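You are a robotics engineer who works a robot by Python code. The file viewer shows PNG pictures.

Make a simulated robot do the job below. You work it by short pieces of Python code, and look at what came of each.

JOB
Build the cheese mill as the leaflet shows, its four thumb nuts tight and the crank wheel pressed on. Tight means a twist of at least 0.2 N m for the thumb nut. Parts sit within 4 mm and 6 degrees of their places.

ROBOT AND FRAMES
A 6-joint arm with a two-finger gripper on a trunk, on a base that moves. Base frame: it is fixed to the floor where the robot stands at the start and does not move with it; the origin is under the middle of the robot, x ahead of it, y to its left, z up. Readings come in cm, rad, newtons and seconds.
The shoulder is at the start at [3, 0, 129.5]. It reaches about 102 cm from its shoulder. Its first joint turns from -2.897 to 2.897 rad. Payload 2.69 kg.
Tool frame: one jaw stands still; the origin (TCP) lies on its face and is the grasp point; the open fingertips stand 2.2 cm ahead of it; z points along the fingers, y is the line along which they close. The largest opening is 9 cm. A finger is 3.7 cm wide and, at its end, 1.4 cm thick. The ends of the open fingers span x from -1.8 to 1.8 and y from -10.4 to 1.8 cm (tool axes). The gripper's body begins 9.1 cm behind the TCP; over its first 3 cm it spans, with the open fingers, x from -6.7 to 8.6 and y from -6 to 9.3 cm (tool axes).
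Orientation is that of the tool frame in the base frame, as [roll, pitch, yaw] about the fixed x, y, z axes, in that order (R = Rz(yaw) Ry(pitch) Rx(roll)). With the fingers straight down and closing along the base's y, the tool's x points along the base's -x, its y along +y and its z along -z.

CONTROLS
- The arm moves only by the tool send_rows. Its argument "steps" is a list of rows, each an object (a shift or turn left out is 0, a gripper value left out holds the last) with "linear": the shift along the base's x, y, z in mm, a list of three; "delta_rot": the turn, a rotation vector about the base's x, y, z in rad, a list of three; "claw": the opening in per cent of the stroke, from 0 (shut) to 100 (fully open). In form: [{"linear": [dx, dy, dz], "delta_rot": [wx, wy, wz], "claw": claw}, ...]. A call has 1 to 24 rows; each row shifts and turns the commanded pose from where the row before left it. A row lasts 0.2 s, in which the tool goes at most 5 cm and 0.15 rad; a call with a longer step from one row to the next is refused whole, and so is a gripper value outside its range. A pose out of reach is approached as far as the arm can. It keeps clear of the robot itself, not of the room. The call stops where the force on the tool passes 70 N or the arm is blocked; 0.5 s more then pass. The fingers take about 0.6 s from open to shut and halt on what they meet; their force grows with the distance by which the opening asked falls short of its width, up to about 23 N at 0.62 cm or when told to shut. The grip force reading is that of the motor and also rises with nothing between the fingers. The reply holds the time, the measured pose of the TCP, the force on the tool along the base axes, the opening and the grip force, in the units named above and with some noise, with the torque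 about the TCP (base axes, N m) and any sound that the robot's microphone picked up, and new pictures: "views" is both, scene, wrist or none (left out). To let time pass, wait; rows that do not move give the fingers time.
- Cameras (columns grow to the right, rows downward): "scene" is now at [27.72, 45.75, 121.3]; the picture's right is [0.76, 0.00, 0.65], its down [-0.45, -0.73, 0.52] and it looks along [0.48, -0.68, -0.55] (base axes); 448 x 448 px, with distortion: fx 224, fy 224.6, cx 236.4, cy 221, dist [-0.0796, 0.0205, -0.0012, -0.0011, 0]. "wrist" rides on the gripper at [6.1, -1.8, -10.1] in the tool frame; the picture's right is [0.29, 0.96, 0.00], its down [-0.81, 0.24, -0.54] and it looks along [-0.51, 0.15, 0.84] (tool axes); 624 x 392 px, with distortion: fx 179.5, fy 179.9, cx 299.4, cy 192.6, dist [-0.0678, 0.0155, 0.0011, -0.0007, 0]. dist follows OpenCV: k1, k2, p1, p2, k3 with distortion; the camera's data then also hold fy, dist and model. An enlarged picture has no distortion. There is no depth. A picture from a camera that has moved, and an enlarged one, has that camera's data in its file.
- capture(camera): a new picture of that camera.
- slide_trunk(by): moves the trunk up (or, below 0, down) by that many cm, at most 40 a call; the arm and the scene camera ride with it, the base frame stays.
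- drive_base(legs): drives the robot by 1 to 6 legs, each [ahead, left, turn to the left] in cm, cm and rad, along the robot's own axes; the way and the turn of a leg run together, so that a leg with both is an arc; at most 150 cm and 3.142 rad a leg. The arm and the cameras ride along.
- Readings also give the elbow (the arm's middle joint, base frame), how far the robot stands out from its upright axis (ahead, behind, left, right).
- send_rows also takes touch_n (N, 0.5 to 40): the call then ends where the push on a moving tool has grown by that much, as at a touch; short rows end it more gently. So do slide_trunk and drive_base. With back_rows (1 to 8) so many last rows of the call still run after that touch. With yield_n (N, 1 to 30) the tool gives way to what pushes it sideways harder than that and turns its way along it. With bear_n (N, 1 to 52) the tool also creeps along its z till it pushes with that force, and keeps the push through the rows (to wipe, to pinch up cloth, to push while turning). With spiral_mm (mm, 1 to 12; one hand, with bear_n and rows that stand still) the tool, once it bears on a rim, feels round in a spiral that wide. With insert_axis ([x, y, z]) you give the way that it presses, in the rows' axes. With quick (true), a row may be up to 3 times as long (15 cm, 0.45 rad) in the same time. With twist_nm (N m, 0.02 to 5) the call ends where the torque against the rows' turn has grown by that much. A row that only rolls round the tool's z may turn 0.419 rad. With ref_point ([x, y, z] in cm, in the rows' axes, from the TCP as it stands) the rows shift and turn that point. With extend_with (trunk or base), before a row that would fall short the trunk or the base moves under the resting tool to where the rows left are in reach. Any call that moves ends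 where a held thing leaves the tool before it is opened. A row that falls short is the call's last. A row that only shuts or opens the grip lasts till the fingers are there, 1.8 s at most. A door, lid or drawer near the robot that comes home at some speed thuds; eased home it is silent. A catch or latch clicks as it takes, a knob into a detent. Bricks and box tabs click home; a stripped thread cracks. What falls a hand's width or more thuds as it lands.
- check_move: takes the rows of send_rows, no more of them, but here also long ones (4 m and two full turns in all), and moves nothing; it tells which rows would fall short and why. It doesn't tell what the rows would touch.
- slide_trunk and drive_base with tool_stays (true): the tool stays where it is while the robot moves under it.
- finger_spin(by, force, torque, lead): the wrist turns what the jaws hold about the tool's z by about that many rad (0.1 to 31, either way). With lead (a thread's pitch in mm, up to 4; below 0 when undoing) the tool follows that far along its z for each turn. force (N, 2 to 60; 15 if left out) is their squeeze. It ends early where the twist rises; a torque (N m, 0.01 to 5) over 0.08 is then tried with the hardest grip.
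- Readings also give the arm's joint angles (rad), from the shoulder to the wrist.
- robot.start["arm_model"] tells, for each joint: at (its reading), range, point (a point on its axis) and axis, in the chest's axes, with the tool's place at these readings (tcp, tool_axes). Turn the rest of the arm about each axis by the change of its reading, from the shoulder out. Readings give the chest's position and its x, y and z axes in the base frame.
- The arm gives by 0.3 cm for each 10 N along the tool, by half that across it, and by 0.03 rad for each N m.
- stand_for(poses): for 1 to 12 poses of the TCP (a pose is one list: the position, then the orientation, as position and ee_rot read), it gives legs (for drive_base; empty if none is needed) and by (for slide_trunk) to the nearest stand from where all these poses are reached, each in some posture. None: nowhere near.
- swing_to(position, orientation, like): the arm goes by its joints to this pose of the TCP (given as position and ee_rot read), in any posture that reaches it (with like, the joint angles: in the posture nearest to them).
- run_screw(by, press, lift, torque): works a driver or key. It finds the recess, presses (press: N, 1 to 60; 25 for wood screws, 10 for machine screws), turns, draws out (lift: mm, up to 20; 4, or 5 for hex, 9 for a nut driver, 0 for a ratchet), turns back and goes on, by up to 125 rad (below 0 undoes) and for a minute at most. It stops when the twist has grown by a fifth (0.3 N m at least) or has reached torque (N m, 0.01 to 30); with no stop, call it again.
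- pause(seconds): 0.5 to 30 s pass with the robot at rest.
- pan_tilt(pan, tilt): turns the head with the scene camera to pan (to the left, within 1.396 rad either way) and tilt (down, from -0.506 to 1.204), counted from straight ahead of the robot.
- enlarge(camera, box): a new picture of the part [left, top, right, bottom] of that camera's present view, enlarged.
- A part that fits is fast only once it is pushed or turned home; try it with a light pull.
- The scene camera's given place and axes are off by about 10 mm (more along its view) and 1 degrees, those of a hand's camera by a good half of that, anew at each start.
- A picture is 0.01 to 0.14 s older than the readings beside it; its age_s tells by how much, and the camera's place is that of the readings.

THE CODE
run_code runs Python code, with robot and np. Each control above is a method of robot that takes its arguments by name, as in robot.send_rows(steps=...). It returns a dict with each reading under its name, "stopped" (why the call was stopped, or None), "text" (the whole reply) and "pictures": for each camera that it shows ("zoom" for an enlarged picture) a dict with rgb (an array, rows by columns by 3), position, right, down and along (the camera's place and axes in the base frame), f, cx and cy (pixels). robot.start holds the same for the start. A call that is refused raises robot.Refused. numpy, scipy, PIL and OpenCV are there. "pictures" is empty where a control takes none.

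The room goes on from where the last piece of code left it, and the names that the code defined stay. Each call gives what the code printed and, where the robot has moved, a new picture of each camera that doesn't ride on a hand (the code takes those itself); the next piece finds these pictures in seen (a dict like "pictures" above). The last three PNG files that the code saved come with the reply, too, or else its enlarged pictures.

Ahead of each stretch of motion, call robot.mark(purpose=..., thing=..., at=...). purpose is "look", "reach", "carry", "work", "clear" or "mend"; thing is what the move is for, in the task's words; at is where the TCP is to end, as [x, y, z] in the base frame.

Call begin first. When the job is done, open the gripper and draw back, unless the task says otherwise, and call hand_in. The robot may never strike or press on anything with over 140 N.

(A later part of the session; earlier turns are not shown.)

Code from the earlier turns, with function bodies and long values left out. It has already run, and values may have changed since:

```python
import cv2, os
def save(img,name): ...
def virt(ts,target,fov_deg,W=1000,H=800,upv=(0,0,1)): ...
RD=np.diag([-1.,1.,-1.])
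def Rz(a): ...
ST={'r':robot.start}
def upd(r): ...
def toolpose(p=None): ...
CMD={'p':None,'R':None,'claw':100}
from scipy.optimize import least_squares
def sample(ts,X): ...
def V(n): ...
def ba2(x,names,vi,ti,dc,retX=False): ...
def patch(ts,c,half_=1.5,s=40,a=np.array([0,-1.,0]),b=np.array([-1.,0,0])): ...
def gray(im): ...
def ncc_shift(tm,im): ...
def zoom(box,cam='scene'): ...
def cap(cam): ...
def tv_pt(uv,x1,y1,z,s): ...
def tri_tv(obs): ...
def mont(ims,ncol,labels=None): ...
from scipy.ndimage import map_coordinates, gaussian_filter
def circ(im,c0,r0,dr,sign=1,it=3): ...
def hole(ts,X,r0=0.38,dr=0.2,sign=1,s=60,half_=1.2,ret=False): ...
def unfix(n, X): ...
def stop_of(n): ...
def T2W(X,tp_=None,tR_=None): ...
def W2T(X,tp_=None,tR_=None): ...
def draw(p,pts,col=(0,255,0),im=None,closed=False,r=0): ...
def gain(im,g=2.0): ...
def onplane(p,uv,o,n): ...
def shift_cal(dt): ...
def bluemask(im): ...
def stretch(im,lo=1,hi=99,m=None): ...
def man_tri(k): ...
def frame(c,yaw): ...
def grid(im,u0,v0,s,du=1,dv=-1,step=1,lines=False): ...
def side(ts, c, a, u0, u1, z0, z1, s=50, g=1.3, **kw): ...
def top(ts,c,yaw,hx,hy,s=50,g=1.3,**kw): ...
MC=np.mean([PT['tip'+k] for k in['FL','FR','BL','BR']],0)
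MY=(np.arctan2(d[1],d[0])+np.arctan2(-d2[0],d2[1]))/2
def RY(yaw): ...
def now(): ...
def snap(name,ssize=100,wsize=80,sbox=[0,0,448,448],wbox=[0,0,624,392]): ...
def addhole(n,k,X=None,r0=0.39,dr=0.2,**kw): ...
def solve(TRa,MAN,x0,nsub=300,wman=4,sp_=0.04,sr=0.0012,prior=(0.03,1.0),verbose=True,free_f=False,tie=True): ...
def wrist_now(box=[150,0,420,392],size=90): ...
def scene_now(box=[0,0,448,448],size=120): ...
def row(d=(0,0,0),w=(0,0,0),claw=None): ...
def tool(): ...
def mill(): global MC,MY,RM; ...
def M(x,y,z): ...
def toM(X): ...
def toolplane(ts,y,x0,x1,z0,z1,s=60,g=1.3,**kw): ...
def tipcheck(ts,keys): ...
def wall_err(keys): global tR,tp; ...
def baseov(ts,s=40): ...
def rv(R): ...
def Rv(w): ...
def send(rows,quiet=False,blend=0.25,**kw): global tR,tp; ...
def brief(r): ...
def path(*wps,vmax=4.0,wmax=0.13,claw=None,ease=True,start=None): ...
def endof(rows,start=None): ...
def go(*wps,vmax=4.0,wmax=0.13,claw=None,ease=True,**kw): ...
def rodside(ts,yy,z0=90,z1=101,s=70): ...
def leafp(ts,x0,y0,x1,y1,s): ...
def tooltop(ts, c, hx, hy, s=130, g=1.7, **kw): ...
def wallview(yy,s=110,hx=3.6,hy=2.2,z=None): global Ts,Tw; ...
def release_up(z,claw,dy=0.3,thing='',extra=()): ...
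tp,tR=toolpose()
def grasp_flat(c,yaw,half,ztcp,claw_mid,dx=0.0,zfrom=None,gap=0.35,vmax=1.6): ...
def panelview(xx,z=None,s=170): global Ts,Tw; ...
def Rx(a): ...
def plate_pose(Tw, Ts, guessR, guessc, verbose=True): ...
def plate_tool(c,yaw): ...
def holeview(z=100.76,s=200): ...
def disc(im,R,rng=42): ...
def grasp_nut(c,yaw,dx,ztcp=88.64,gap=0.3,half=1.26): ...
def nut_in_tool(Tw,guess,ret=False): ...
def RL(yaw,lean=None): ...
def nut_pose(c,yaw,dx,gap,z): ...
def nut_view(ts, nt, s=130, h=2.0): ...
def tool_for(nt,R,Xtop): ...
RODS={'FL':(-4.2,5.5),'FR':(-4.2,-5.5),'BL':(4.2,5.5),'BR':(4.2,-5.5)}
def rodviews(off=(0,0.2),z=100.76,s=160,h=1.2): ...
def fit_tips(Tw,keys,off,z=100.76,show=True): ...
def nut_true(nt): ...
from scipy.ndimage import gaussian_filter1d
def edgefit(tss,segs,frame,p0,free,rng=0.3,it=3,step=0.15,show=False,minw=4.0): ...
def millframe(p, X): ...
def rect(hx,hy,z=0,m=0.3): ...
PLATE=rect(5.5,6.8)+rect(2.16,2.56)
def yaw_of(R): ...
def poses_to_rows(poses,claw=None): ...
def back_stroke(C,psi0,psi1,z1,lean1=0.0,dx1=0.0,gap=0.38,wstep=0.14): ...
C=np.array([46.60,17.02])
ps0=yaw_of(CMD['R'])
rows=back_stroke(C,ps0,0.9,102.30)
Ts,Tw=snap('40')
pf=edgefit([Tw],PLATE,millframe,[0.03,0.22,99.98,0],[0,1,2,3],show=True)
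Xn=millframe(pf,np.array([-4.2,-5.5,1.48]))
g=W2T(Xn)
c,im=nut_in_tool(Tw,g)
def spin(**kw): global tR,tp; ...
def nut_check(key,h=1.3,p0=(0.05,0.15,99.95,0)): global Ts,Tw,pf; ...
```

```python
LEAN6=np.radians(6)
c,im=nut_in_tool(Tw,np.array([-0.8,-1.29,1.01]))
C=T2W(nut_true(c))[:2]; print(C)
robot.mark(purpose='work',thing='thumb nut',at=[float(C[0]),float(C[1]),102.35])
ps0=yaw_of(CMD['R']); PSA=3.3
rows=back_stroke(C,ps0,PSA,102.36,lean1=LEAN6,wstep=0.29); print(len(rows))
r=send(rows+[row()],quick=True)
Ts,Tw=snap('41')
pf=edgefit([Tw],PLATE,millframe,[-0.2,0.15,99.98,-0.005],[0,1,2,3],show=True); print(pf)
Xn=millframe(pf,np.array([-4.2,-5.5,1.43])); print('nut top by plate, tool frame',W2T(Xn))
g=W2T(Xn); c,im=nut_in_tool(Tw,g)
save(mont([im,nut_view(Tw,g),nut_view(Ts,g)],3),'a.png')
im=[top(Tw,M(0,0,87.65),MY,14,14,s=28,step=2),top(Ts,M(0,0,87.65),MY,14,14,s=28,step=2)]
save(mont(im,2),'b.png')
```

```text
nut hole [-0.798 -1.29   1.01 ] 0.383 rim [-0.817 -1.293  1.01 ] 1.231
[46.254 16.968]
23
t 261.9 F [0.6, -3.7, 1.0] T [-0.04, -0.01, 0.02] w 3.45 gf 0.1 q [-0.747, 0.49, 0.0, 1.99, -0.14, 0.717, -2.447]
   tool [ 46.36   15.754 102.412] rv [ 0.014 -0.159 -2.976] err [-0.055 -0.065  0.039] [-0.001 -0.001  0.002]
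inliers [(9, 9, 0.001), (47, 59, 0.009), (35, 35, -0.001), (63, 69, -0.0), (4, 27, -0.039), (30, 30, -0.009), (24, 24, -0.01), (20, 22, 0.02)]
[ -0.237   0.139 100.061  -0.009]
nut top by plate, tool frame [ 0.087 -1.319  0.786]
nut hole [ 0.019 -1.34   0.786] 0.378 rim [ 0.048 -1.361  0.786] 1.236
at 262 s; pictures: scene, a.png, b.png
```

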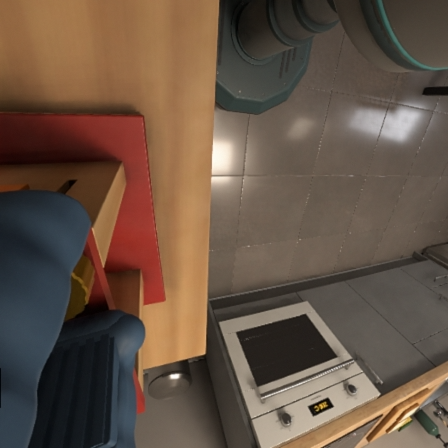

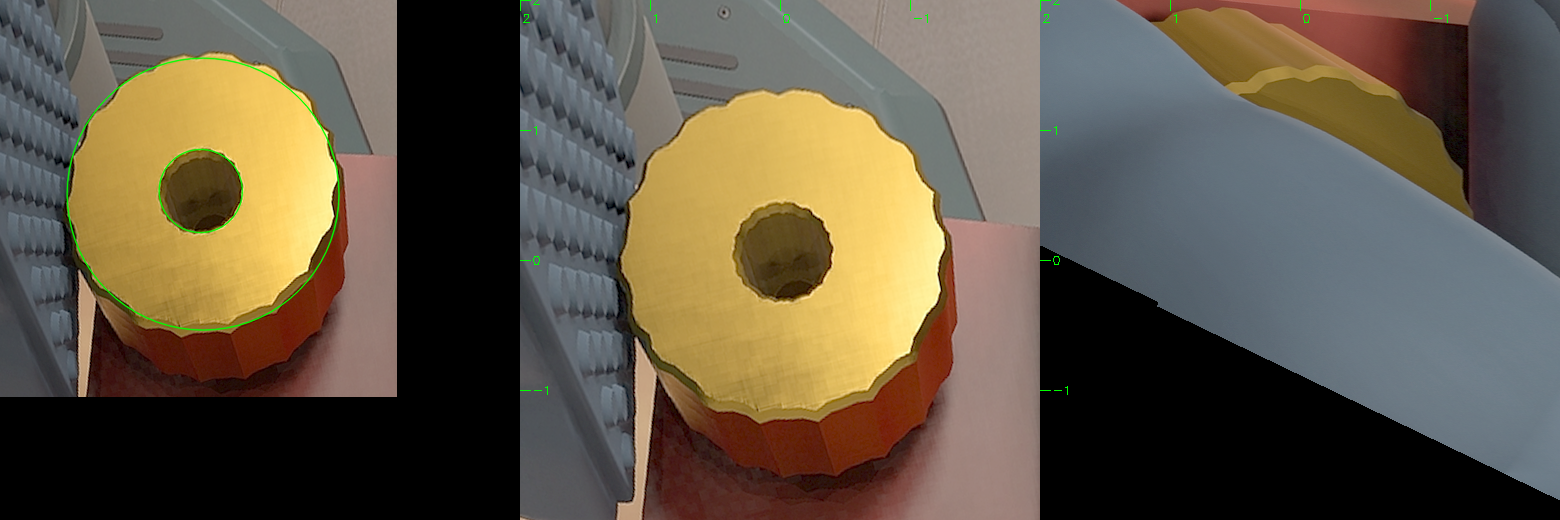

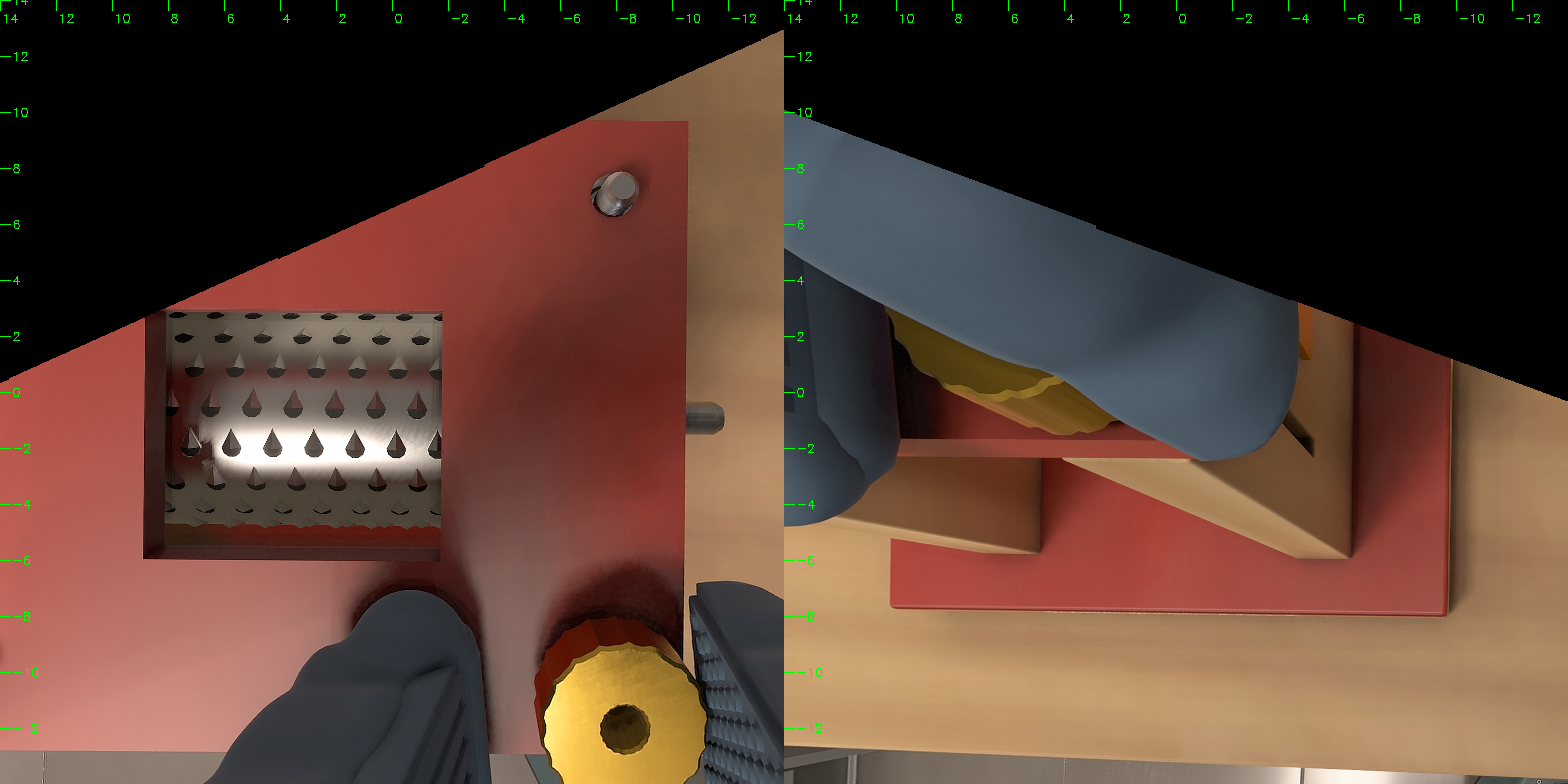

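```python
def close_on(F=None):
    F=np.array(ST['r']['force']) if F is None else np.array(F)
    d=np.array([F[0],F[1],0])*0.013 if np.hypot(F[0],F[1])>1.5 else np.zeros(3)
    return send([row(d,claw=29),row(claw=0),row()])
def tz(r,ref):
    F=np.array(r['force']); return r['ft_torque'][2]+np.cross(-np.asarray(ref)/100,F)[2]
def fwd(ntool,dpsi,step,twist,quick=False,lead=0.1,relief=True):
    global tp,tR
    n=int(np.ceil(dpsi/step-1e-6)); w=dpsi/n; done=0
    while done<n:
        m=min(24,n-done); ref=CMD['R']@ntool
        rows=[row((0,0,-lead*w/2/np.pi),(0,0,-w)) for k in range(m)]
        F=np.array(ST['r']['force'])
        if relief and np.hypot(F[0],F[1])>2: rows[0]['linear'][0]=float(F[0]*0.1); rows[0]['linear'][1]=float(F[1]*0.1)
        kw=dict(quick=True) if quick else {}
        r=upd(robot.send_rows(steps=rows,ref_point=[float(x) for x in ref],twist_nm=twist,**kw)); tp,tR=toolpose()
        P=CMD['p']+ref+np.sum([q['linear'] for q in rows],0)/10
        if r['stopped']: CMD['p']=tp.copy(); CMD['R']=tR.copy()
        else: CMD['R']=Rz(-w*m)@CMD['R']; CMD['p']=P-CMD['R']@ntool
        brief(r); print('   tool',tp,'yaw',round(yaw_of(tR),3),'err',tp-CMD['p'],'twist about nut',round(tz(r,tR@ntool),3))
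        done+=m
        if r['stopped']: break
    return r
r=close_on()
ntool=np.array([c[0]+0.04,-1.235,0.85]); print(ntool)
r=fwd(ntool,5.15,0.215,0.15,quick=True)
nut_check('FR',1.35,(-0.24,0.14,100.0,-0.009))
```

```text
t 263.1 F [0.6, -3.1, 1.8] T [-0.05, 0.02, 0.04] w 2.47 gf 22.5 q [-0.749, 0.494, 0.0, 1.984, -0.143, 0.728, -2.442]
   >> mean force: [-0.49, -2.44, 1.05]
   tool [ 46.399  15.734 102.354] rv [ 0.012 -0.169 -2.979] err [-0.019 -0.028 -0.014] [-0.006 -0.    -0.001]
[ 0.059 -1.235  0.85 ]
t 268.4 F [-3.7, -1.3, 2.3] T [0.04, 0.06, 0.06] w 2.47 gf 22.8 q [-0.742, 0.469, 0.0, 2.035, -0.155, 0.586, 2.724]
   tool [ 47.258  16.57  102.236] yaw -1.856 err [-0.121  0.076 -0.05 ] twist about nut 0.032
inliers [(65, 65, -0.001), (24, 72, -0.069), (0, 0, None), (42, 58, -0.006), (30, 30, 0.008), (30, 30, -0.002), (24, 24, -0.001), (24, 24, 0.02)]
plate [-0.288  0.184 99.977 -0.012]
nut top (guess) in tool [ 0.141 -1.253  0.784]
at 268 s; pictures: scene, a.png
```

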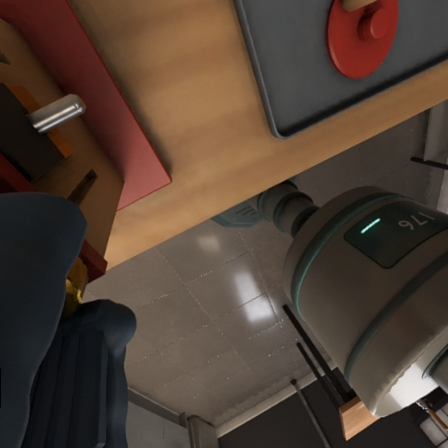

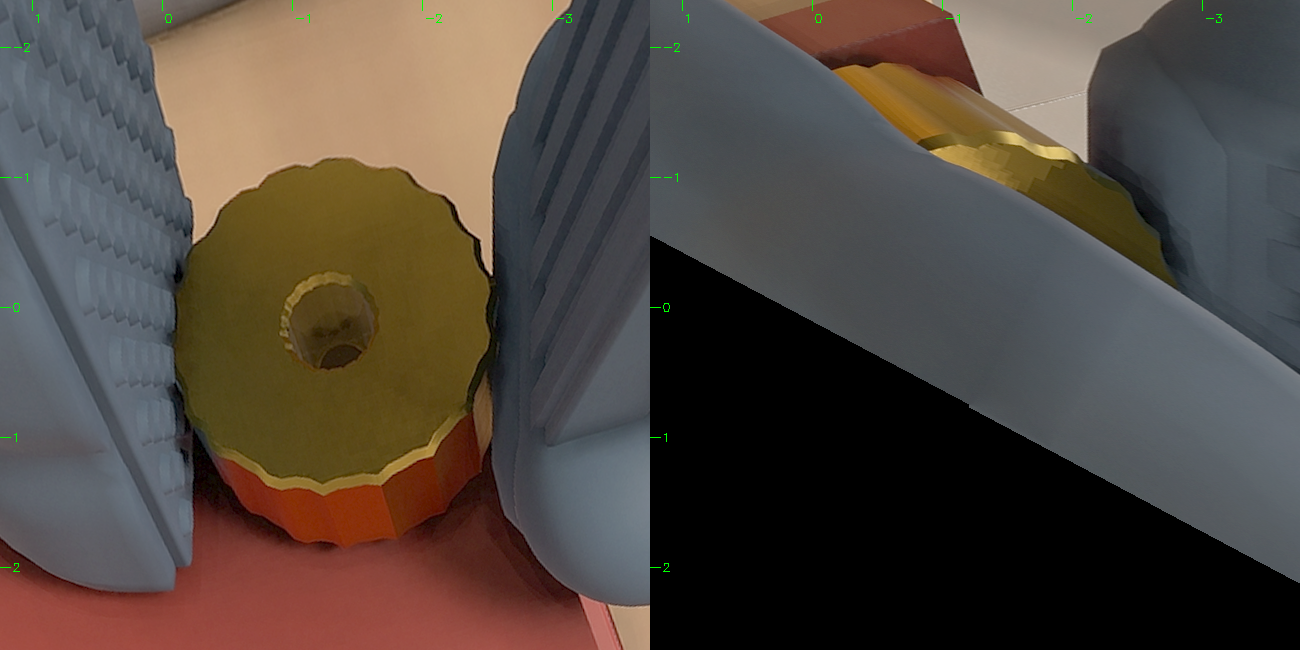

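```python
def depth_view(Tw,ct,s=300,h=0.7):
    return top(Tw,T2W(ct),yaw_of(tR),h,h,s=s,g=1.8,step=0.2)
def regrip_back(ntool,z1,psa=3.3):
    C=T2W(ntool)[:2]; ps0=yaw_of(CMD['R'])
    if ST['r']['joint angles'][6]<-2.0 and ps0<0: ps0+=2*np.pi
    rows=back_stroke(C,ps0,psa,z1,lean1=LEAN6,wstep=0.29)
    rows[-1]['linear']=[float(x) for x in np.array(rows[-1]['linear'])+Rz(psa)@[0,0.3,0]]
    return send(rows+[row()],quick=True)
def look_nut(zt):
    global Tw
    Tw=wrist_now([230,110,350,230],60)
    c,im=nut_in_tool(Tw,np.array([0.05,-1.32,zt]))
    return c,depth_view(Tw,c)
ims=[]
for k in range(2):
    r=regrip_back(ntool,102.40)
    c,im=look_nut(0.8); ims.append(im)
    r=close_on()
    ntool=np.array([c[0]+0.04,-1.235,0.85])
    r=fwd(ntool,5.15,0.215,0.15,quick=True)
    c,im=look_nut(0.8); ims.append(im)
    if r['stopped']: break
nut_check('FR',1.35,(-0.28,0.18,100.0,-0.012))
save(mont(ims,4),'b.png')
```

```text
t 274.0 F [1.2, -1.2, -0.7] T [0.0, 0.01, -0.01] w 3.42 gf 0.0 q [-0.744, 0.489, 0.0, 1.988, -0.131, 0.723, -2.456]
   tool [ 46.435  15.833 102.635] rv [ 0.01  -0.154 -2.981] err [0.053 0.031 0.176] [ 0.001  0.001 -0.001]
nut hole [ 0.109 -1.336  0.8  ] 0.372 rim [ 0.124 -1.363  0.8  ] 1.197
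t 275.2 F [-0.8, 1.7, 0.7] T [-0.09, -0.04, -0.05] w 2.4 gf 23.0 q [-0.745, 0.49, 0.0, 1.984, -0.133, 0.726, -2.454]
   >> mean force: [-0.4, 2.35, 0.41]
   tool [ 46.378  15.754 102.516] rv [ 0.009 -0.159 -2.977] err [-0.015 -0.024  0.043] [-0.002  0.002  0.002]
t 280.4 F [-5.8, 3.5, 0.4] T [0.0, -0.02, 0.0] w 2.4 gf 22.8 q [-0.738, 0.464, 0.0, 2.037, -0.148, 0.586, 2.716]
   tool [ 47.45   16.486 102.398] yaw -1.855 err [0.036 0.016 0.007] twist about nut 0.01
nut hole [ 0.156 -1.295  0.8  ] 0.358 rim [ 0.187 -1.263  0.8  ] 1.252
t 286.1 F [-0.3, -2.1, 1.5] T [-0.05, 0.01, 0.0] w 3.39 gf 0.1 q [-0.744, 0.494, 0.0, 1.977, -0.133, 0.731, -2.454]
   tool [ 46.602  15.915 102.575] rv [ 0.007 -0.162 -2.98 ] err [0.016 0.088 0.131] [-0.003  0.002 -0.001]
nut hole [-0.063 -1.357  0.8  ] 0.364 rim [-0.031 -1.395  0.8  ] 1.198
t 287.2 F [2.3, 1.2, 0.4] T [-0.06, -0.04, 0.0] w 2.4 gf 22.7 q [-0.745, 0.489, 0.0, 1.986, -0.136, 0.719, -2.45]
   >> mean force: [1.77, 1.01, 0.6]
   tool [ 46.609  15.871 102.568] rv [ 0.02  -0.154 -2.979] err [0.02  0.053 0.093] [ 0.002 -0.004  0.001]
t 292.4 F [-4.1, 3.6, -0.4] T [0.06, 0.1, -0.01] w 2.4 gf 23.3 q [-0.744, 0.466, 0.0, 2.032, -0.152, 0.592, 2.721]
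   tool [ 47.258  16.561 102.465] yaw -1.854 err [-0.254 -0.097  0.072] twist about nut 0.017
nut hole [ 0.121 -1.308  0.8  ] 0.321 rim [ 0.11  -1.317  0.8  ] 1.201
inliers [(67, 67, -0.001), (31, 76, -0.054), (0, 0, None), (54, 66, -0.006), (30, 30, 0.008), (30, 30, -0.002), (24, 24, 0.003), (12, 24, 0.028)]
plate [-0.33  -0.024 99.994 -0.011]
nut top (guess) in tool [-0.061 -1.237  1.001]
at 292 s; pictures: scene, a.png, b.png
```

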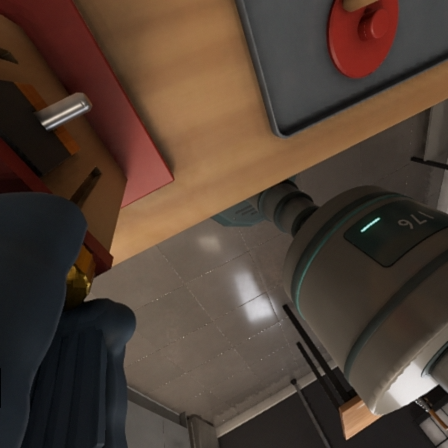

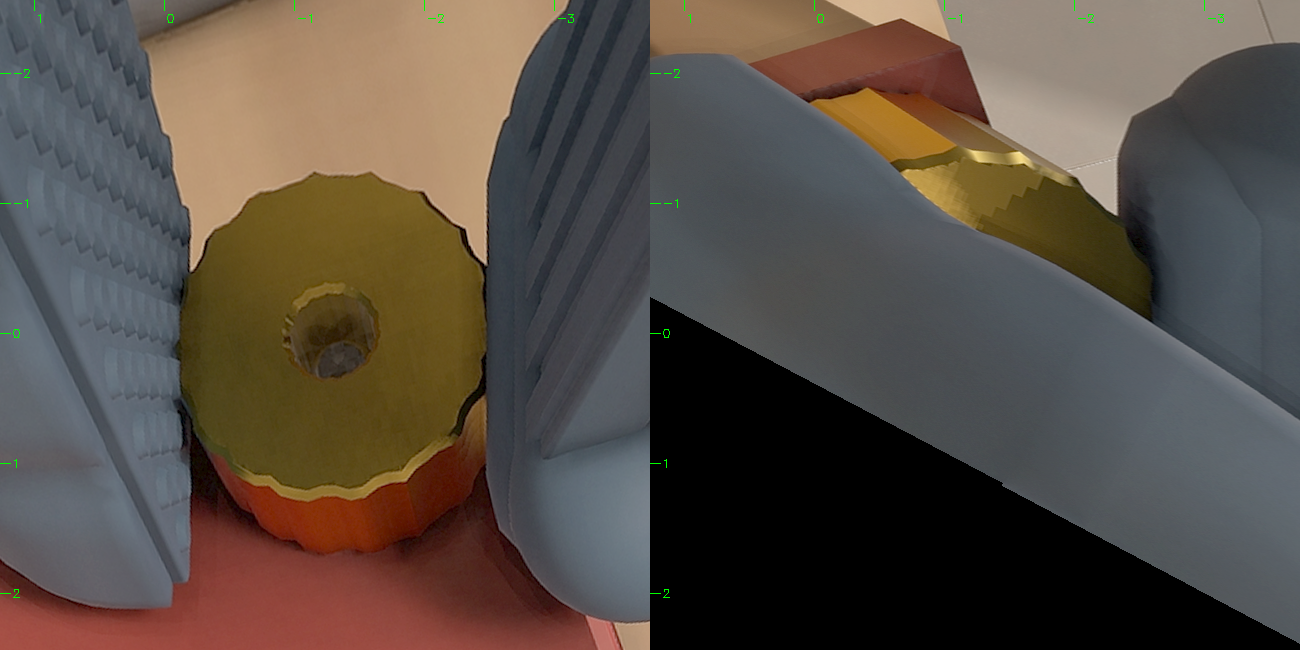

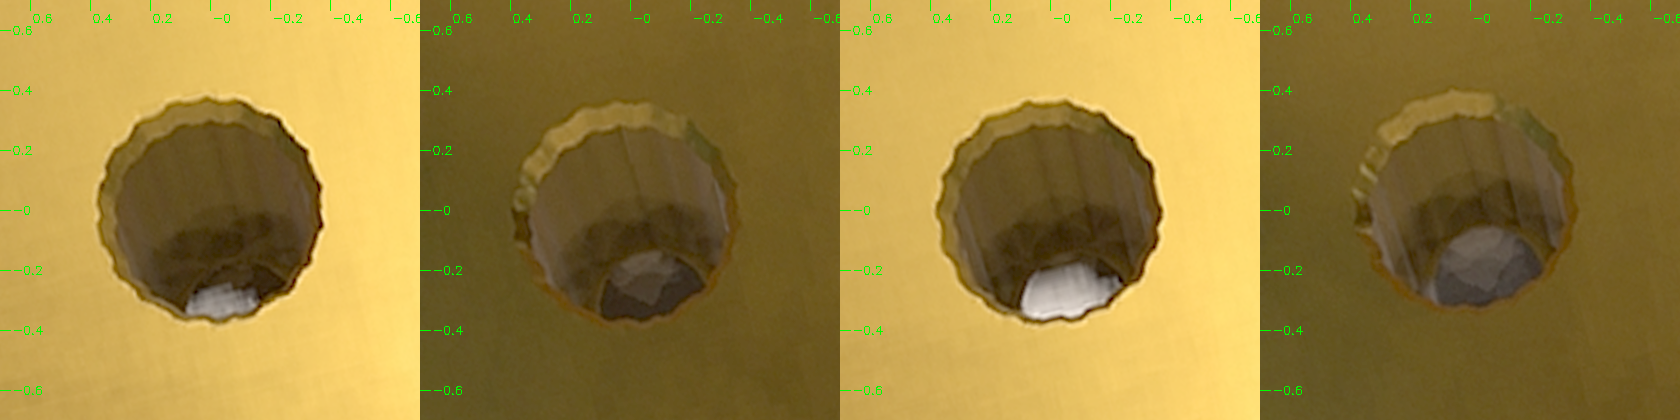

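```python
for n,keys,p0 in [('w33',['BR','FL','FR'],[0.03,0.23,99.95,0]),('s33',['BL','FL'],[0.03,0.3,99.95,0]),('w39',['BL','FL'],[-0.05,0.21,99.97,0])]:
    ts=V(n); pf_=edgefit([ts],PLATE,millframe,p0,[0,1,2,3]); cam=ts[0]['position']
    o,ims=fit_tips(ts,keys,p0[:2])
    for k in keys:
        X=M(RODS[k][0]+o[k][0],RODS[k][1]+o[k][1],100.76); H=millframe(pf_,np.array([*RODS[k],0.]))
        d=(X-cam)/(cam[2]-X[2]); t=(H[:2]-cam[:2])@d[:2]/(d[:2]@d[:2])
        print('  ',n,k,'slope',round(np.linalg.norm(d[:2]),2),'protrusion',round(cam[2]-t-pf_[2],3))
```

```text
BR [-0.01   0.246] 0.197
FL [0.022 0.163] 0.196
FR [0.028 0.24 ] 0.197
   w33 BR slope 0.54 protrusion 0.736
   w33 FL slope 0.88 protrusion 0.724
   w33 FR slope 0.11 protrusion 0.821
BL [-0.104  0.306] 0.199
FL [-0.029  0.291] 0.196
   s33 BL slope 1.47 protrusion 0.714
   s33 FL slope 0.57 protrusion 0.688
BL [-0.127  0.171] 0.197
FL [-0.082  0.176] 0.198
   w39 BL slope 1.22 protrusion 0.725
   w39 FL slope 0.67 protrusion 0.798
at 292 s; pictures: none, as the robot has not moved
```

```python
def look_nut2(key,h,p0):
    global Tw,pf
    Tw=wrist_now([100,0,460,300],75)
    pf=edgefit([Tw],rect(5.5,6.8),millframe,p0,[0,1,2,3],show=True)
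    zt=np.clip(pf[2],99.88,100.08)+h
    g=W2T(millframe([pf[0],pf[1],zt,pf[3]],np.array([*RODS[key],0.])))
    c,im=nut_in_tool(Tw,g); print('plate',pf,'nut by plate',g)
    return c,depth_view(Tw,c)
ntool=np.array([0.04,-1.21,1.05])
r=regrip_back(ntool,102.24)
c,im=look_nut2('FR',1.26,[-0.33,0.0,100.0,-0.011])
save(im,'b.png')
```

```text
t 297.9 F [0.4, -0.4, 0.0] T [0.0, 0.03, 0.0] w 3.4 gf 0.1 q [-0.747, 0.492, 0.0, 1.988, -0.138, 0.723, -2.443]
   tool [ 46.457  15.767 102.335] rv [ 0.011 -0.163 -2.982] err [0.043 0.012 0.072] [-0.004  0.    -0.002]
inliers [(8, 8, -0.0), (38, 49, -0.001), (0, 0, None), (60, 68, 0.0)]
nut hole [ 0.018 -1.372  0.921] 0.371 rim [ 0.067 -1.425  0.921] 1.239
plate [ -0.154   0.137 100.014  -0.009] nut by plate [ 0.067 -1.33   0.921]
at 298 s; pictures: scene, b.png
```

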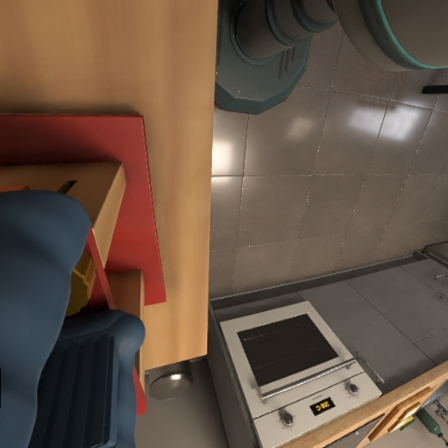

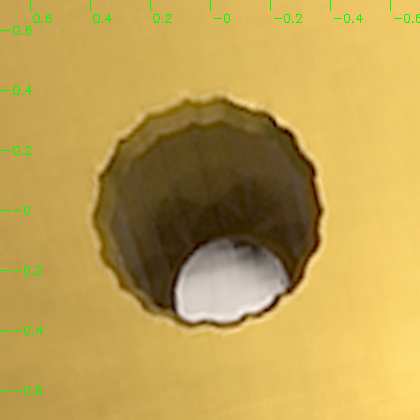

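```python
def close_at(c):
    gap=-1.29-c[1]; F=np.array(ST['r']['force'])
    d=-CMD['R'][:,1]*gap*[1,1,0]*0.8 if gap>0.03 else (np.array([F[0],F[1],0])*0.013 if np.hypot(F[0],F[1])>1.5 else np.zeros(3))
    return send([row(d,claw=29),row(claw=0),row()])
r=close_at(c)
ntool=np.array([c[0]+0.03,-1.235,c[2]])
r=fwd(ntool,5.15,0.108,0.10,lead=0.05)
print(r['stopped'])
c2,im=look_nut(0.95)
nut_check('FR',1.22,(-0.25,0.1,100.0,-0.011)); save(im,'b.png')
```

```text
t 299.3 F [-1.3, 2.8, 1.0] T [-0.04, 0.0, 0.04] w 2.46 gf 22.7 q [-0.744, 0.492, 0.0, 1.988, -0.129, 0.721, -2.456]
   >> mean force: [-1.69, 3.5, 0.05]
   tool [ 46.462  15.801 102.33 ] rv [ 0.012 -0.154 -2.979] err [ 0.044 -0.014  0.05 ] [0.002 0.    0.001]
t 304.5 F [1.2, 2.0, 1.3] T [0.03, 0.0, 0.03] w 2.39 gf 22.8 q [-0.693, 0.483, 0.0, 2.004, 0.168, 0.667, -0.161]
   tool [ 45.639  17.74  102.413] yaw 0.721 err [ 0.078 -0.107  0.153] twist about nut 0.005
t 306.7 F [0.8, -0.6, 1.5] T [-0.03, 0.0, 0.0] w 2.39 gf 23.2 q [-0.7, 0.471, 0.0, 2.028, 0.143, 0.588, 0.565]
   >> stopped in row 8: the torque grew by the amount asked; the commanded pose is now the measured one
   tool [ 46.423  17.966 102.456] yaw 0.018 err [0. 0. 0.] twist about nut -0.009
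stopped in row 8: the torque grew by the amount asked; the commanded pose is now the measured one
nut hole [ 0.081 -1.288  0.95 ] 0.365 rim [ 0.107 -1.299  0.95 ] 1.213
inliers [(5, 10, 0.014), (82, 84, 0.001), (62, 64, -0.001), (87, 119, -0.003), (5, 32, -0.067), (3, 11, 0.019), (7, 10, -0.016), (10, 47, 0.047)]
plate [ -0.348  -0.057 100.059  -0.009]
nut top (guess) in tool [ 0.283 -1.295  1.056]
at 307 s; pictures: scene, a.png, b.png
```

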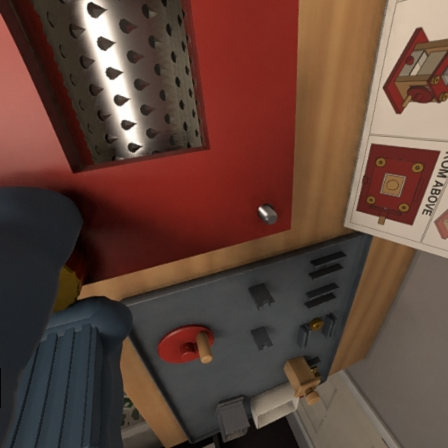

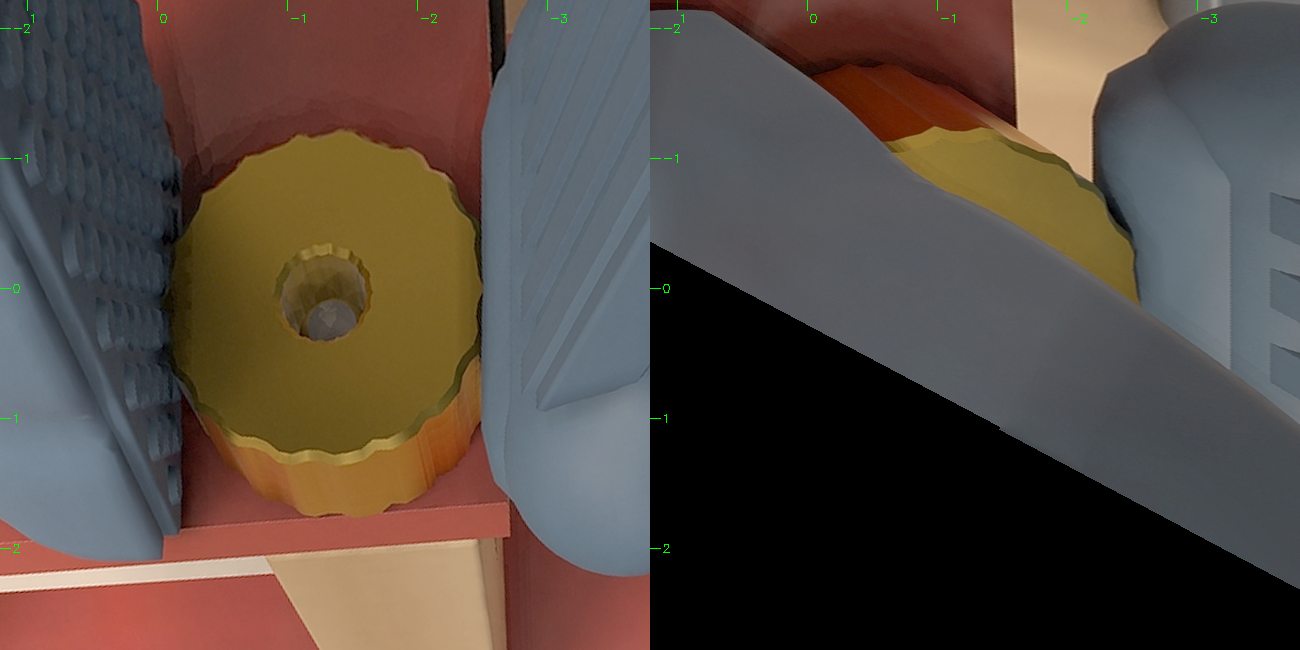

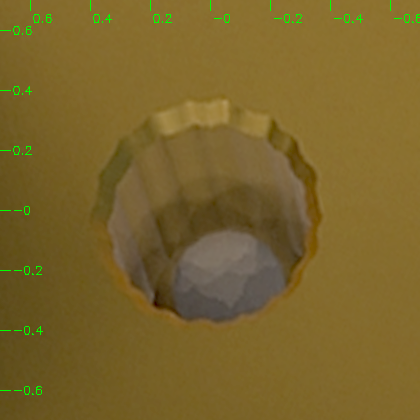

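```python
ntool=np.array([0.06,-1.21,1.05])
y0=yaw_of(tR); imA=depth_view(Tw,c2,s=130,h=1.6)
r=fwd(ntool,0.72,0.03,0.30,lead=0.0)
print('turned',y0-yaw_of(tR))
c3,im=look_nut(0.95); imB=depth_view(Tw,c3,s=130,h=1.6)
nut_check('FR',1.2,(-0.3,0.0,100.0,-0.011)); save(mont([imA,imB,im],3),'b.png')
```

```text
t 312.9 F [0.0, 2.8, 1.9] T [0.1, -0.05, 0.0] w 2.39 gf 23.3 q [-0.712, 0.457, 0.0, 2.051, 0.049, 0.532, 1.367]
   tool [ 47.022  17.756 102.403] yaw -0.696 err [-0.116  0.094 -0.053] twist about nut 0.021
turned 0.7136014145177967
nut hole [ 0.041 -1.295  0.95 ] 0.361 rim [ 0.055 -1.319  0.95 ] 1.228
inliers [(55, 68, -0.028), (40, 46, 0.007), (69, 69, -0.0), (80, 107, 0.006), (30, 32, -0.008), (30, 30, 0.01), (0, 24, -0.049), (7, 26, 0.013)]
plate [ -0.244  -0.116 100.113  -0.012]
nut top (guess) in tool [-0.063 -1.387  0.952]
at 313 s; pictures: scene, a.png, b.png
```

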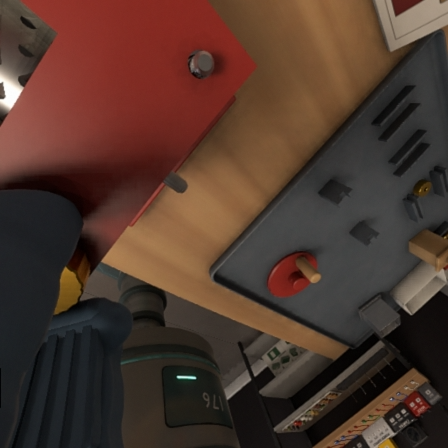

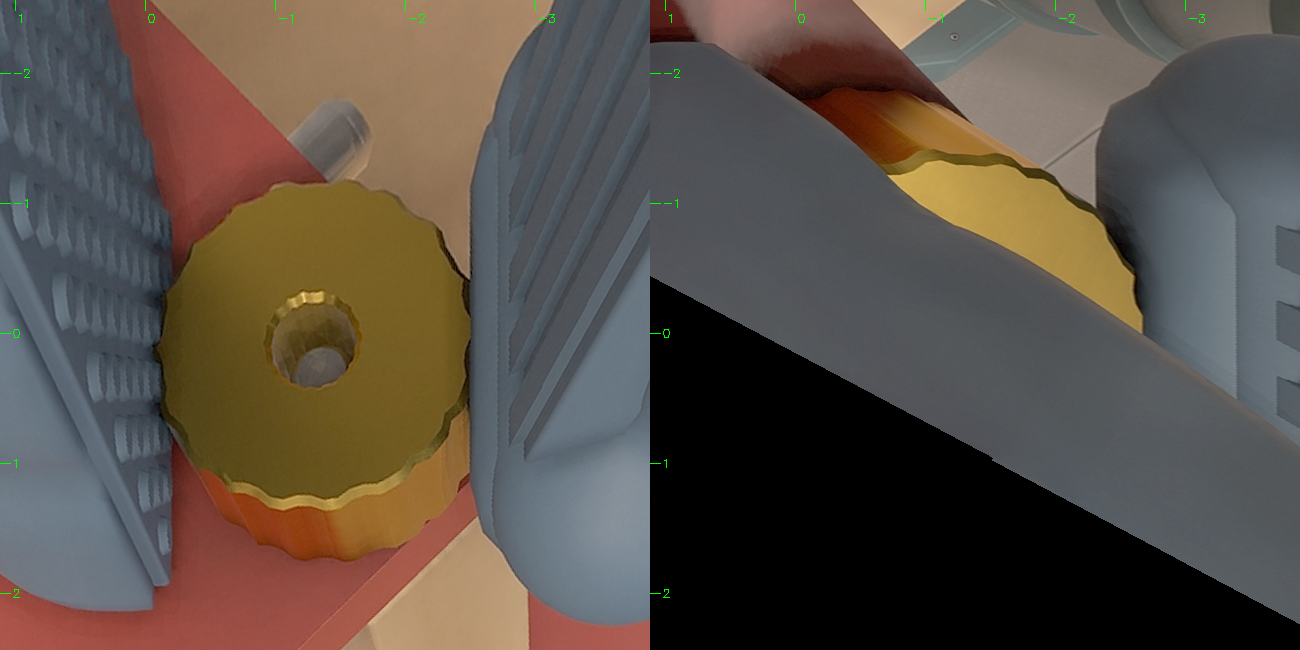

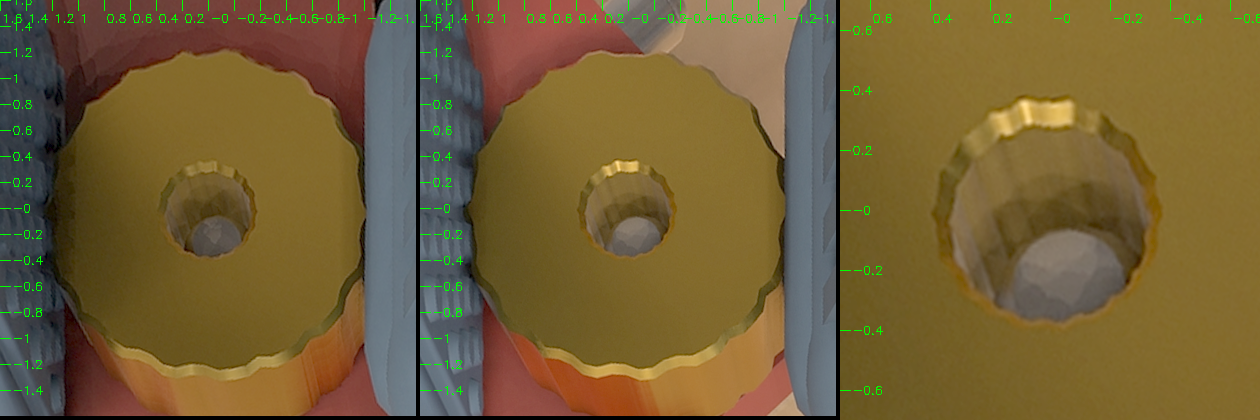

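```python
r=fwd(ntool,1.15,0.108,0.16,lead=0.1)
c3,im=look_nut(0.95); ims=[im]
if not r['stopped']:
    r=regrip_back(ntool,102.20)
    c,im=look_nut2('FR',1.2,[-0.25,0.05,100.0,-0.011]); ims.append(im)
save(mont(ims,2),'b.png')
```

```text
t 313.8 F [0.3, -1.4, 2.5] T [-0.03, 0.01, -0.06] w 2.39 gf 23.2 q [-0.717, 0.457, 0.0, 2.051, 0.01, 0.531, 1.532]
   >> stopped in row 3: the torque grew by the amount asked; the commanded pose is now the measured one
   tool [ 47.211  17.492 102.377] yaw -0.823 err [0. 0. 0.] twist about nut -0.074
nut hole [ 0.127 -1.288  0.95 ] 0.358 rim [ 0.162 -1.326  0.95 ] 1.222
at 314 s; pictures: scene, b.png
```

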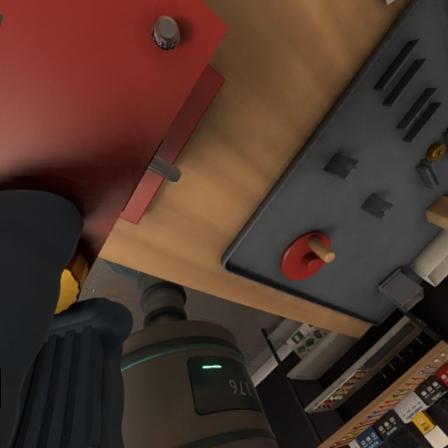

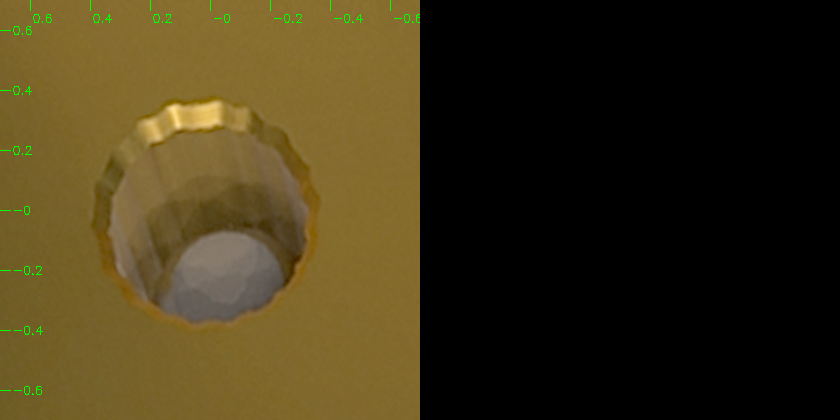

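```python
def knurl(im,s=130,h=1.6):
    g=gaussian_filter(im.astype(np.float32),(1,1,0)); th=np.radians(np.r_[-50:50:0.5])
    out=[]
    for base in (0,np.pi):
        t=th+base; rr=np.arange(1.10,1.34,0.004)
        X=h*s+np.sin(t)[:,None]*rr*s; Y=h*s-np.cos(t)[:,None]*rr*s
        v=np.stack([map_coordinates(g[...,c],[Y,X],order=1) for c in range(3)],-1)
        out.append(v.transpose(1,0,2)[::-1])
    return np.concatenate(out,1)
imC=depth_view(Tw,c3,s=130,h=1.6)
ks=[cv2.resize(knurl(i).astype(np.uint8),None,fx=3.5,fy=3,interpolation=cv2.INTER_CUBIC) for i in (imA,imB,imC)]
save(np.concatenate(ks,0),'a.png')
Tw=wrist_now([230,110,350,230],40)
p=virt(Tw,T2W((0.6,-1.3,1.6)),20,1000,900); save(gain(p['rgb'],1.7),'b.png')
```

```text
at 314 s; pictures: a.png, b.png
```

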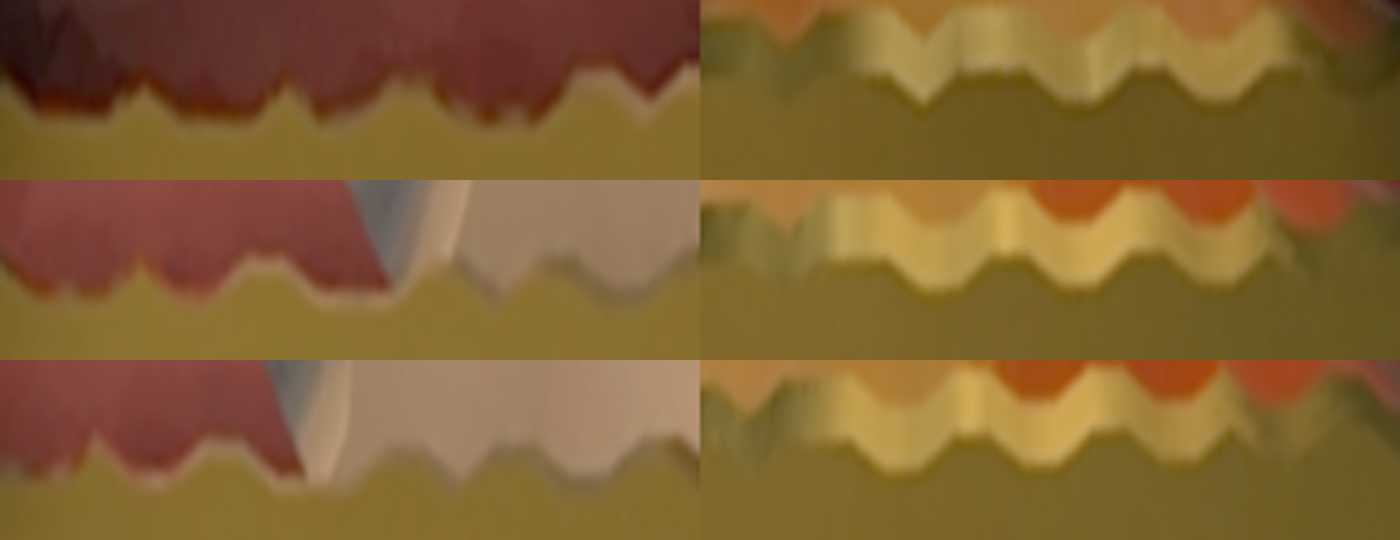

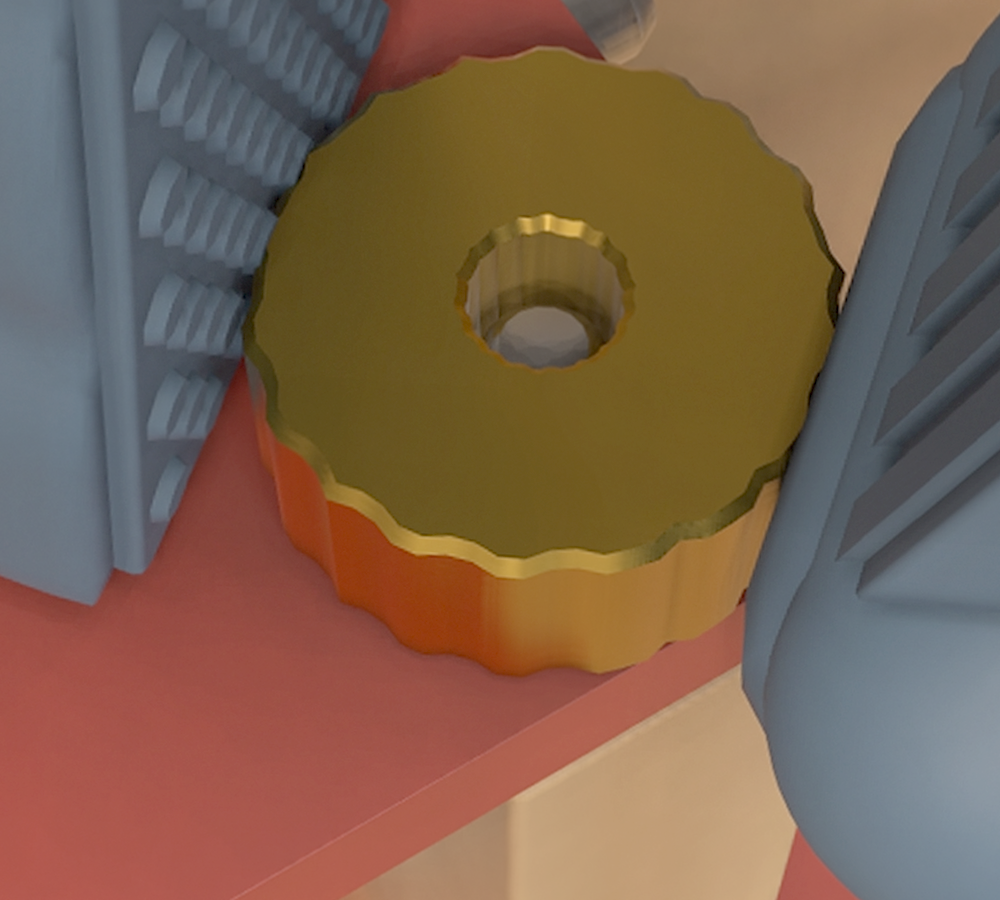

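```python
r0=robot.pause(seconds=0.5); print(r0['force'],r0['ft_torque']); upd(r0)
ntool=np.array([0.1,-1.21,1.05]); y0=yaw_of(tR)
r=fwd(ntool,0.74,0.148,0.30,lead=0.0,relief=False)
print('turned',np.degrees(y0-yaw_of(tR)))
c4,im=look_nut(0.95); imD=depth_view(Tw,c4,s=130,h=1.6)
ks=[cv2.resize(knurl(i).astype(np.uint8),None,fx=3.5,fy=3,interpolation=cv2.INTER_CUBIC) for i in (imA,imB,imC,imD)]
nut_check('FR',1.2,(-0.3,0.0,100.0,-0.011))
save(np.concatenate(ks,0),'b.png')
```

```text
[-0.9, -2.9, 2.6] [0.01, -0.01, -0.02]
t 316.1 F [2.5, 0.9, 3.3] T [0.06, 0.11, 0.16] w 2.35 gf 22.9 q [-0.737, 0.457, 0.0, 2.046, -0.119, 0.56, 2.393]
   tool [ 47.317  16.929 102.538] yaw -1.557 err [-0.118  0.202  0.16 ] twist about nut 0.172
turned 42.044528517296186
nut hole [ 0.167 -1.303  0.95 ] 0.354 rim [ 0.193 -1.34   0.95 ] 1.212
inliers [(86, 86, 0.001), (45, 74, -0.01), (0, 0, None), (41, 58, -0.017), (30, 30, 0.009), (30, 30, -0.0), (24, 24, -0.001), (24, 24, 0.019)]
plate [-0.279  0.094 99.992 -0.014]
nut top (guess) in tool [ 0.029 -1.264  1.224]
at 316 s; pictures: scene, a.png, b.png
```

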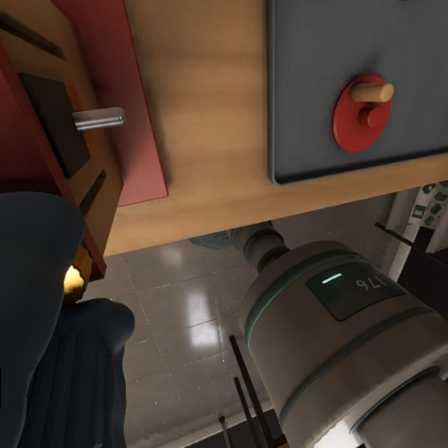

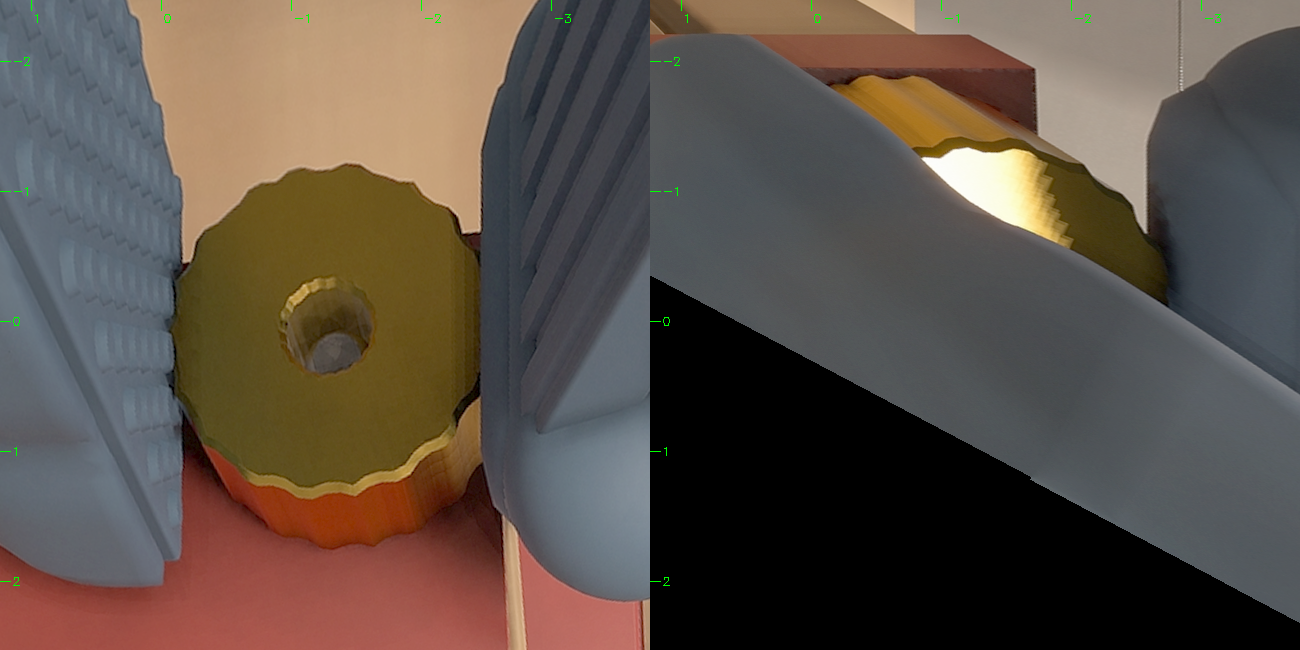

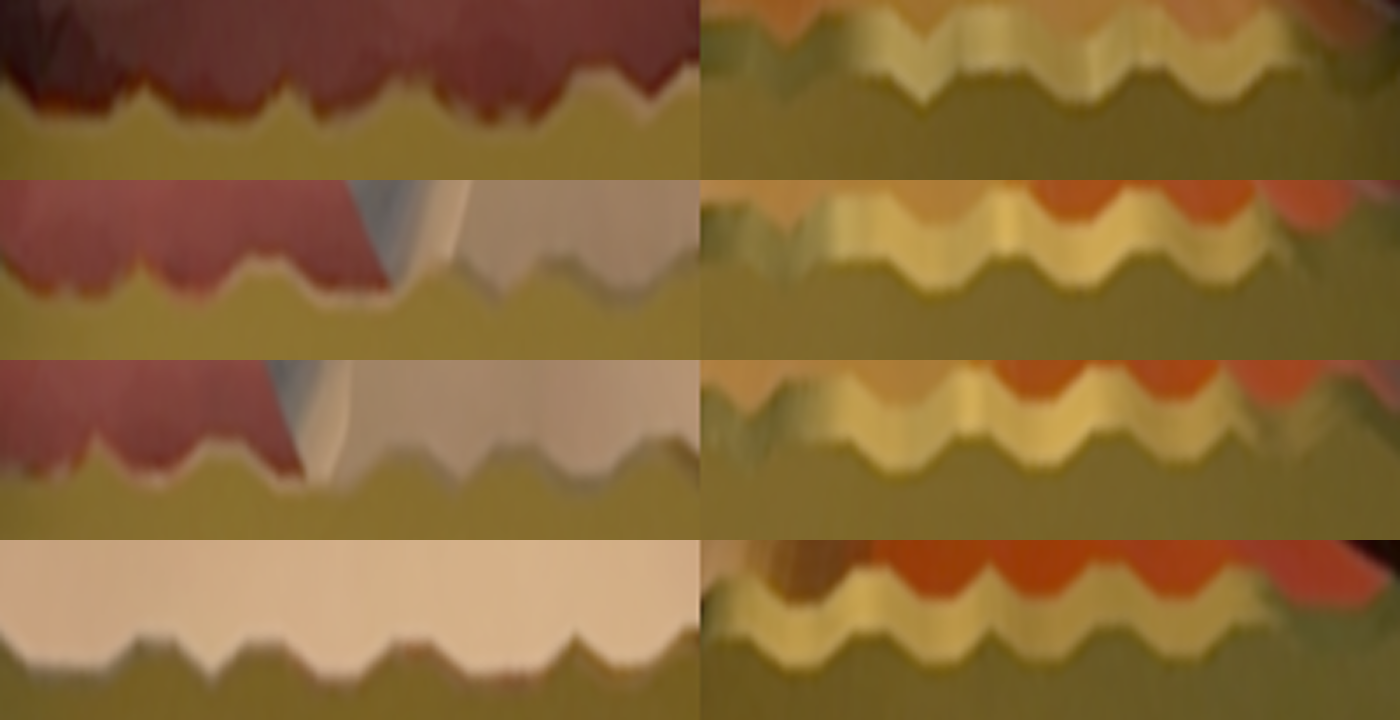

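```python
ntool=np.array([0.06,-1.2,1.22])
CMD['p']=CMD['p']+0.3*(tp-CMD['p'])
C=T2W(ntool)[:2]; ps0=yaw_of(CMD['R'])
rows=back_stroke(C,ps0,-0.45,102.17,lean1=LEAN6,wstep=0.14)
rows[-1]['linear']=[float(x) for x in np.array(rows[-1]['linear'])+Rz(-0.45)@[0,0.3,0]]
r=send(rows+[row(),row()])
c,im=look_nut2('FR',1.2,[-0.28,0.05,100.0,-0.013])
Ts=scene_now([0,150,200,400],100)
save(mont([tooltop(Tw,c,2.5,2.5,s=130),tooltop(Ts,c,2.5,2.5,s=130)],2),'a.png')
```

```text
t 319.4 F [0.3, 0.3, 1.1] T [0.02, -0.02, 0.01] w 3.39 gf 0.0 q [-0.712, 0.461, 0.0, 2.053, 0.087, 0.525, 1.084]
   >> mean force: [0.01, -0.06, 0.87]
   tool [ 46.803  18.078 102.175] rv [ 0.108 -0.026 -0.446] err [0.036 0.031 0.004] [ 0.004 -0.002  0.002]
inliers [(10, 15, -0.011), (84, 85, 0.001), (69, 69, -0.0), (54, 63, -0.001)]
nut hole [ 0.176 -1.55   0.852] 0.395 rim [ 0.147 -1.473  0.852] 1.27
plate [-0.417 -0.03  99.956 -0.011] nut by plate [ 0.114 -1.565  0.852]
at 319 s; pictures: scene, a.png
```

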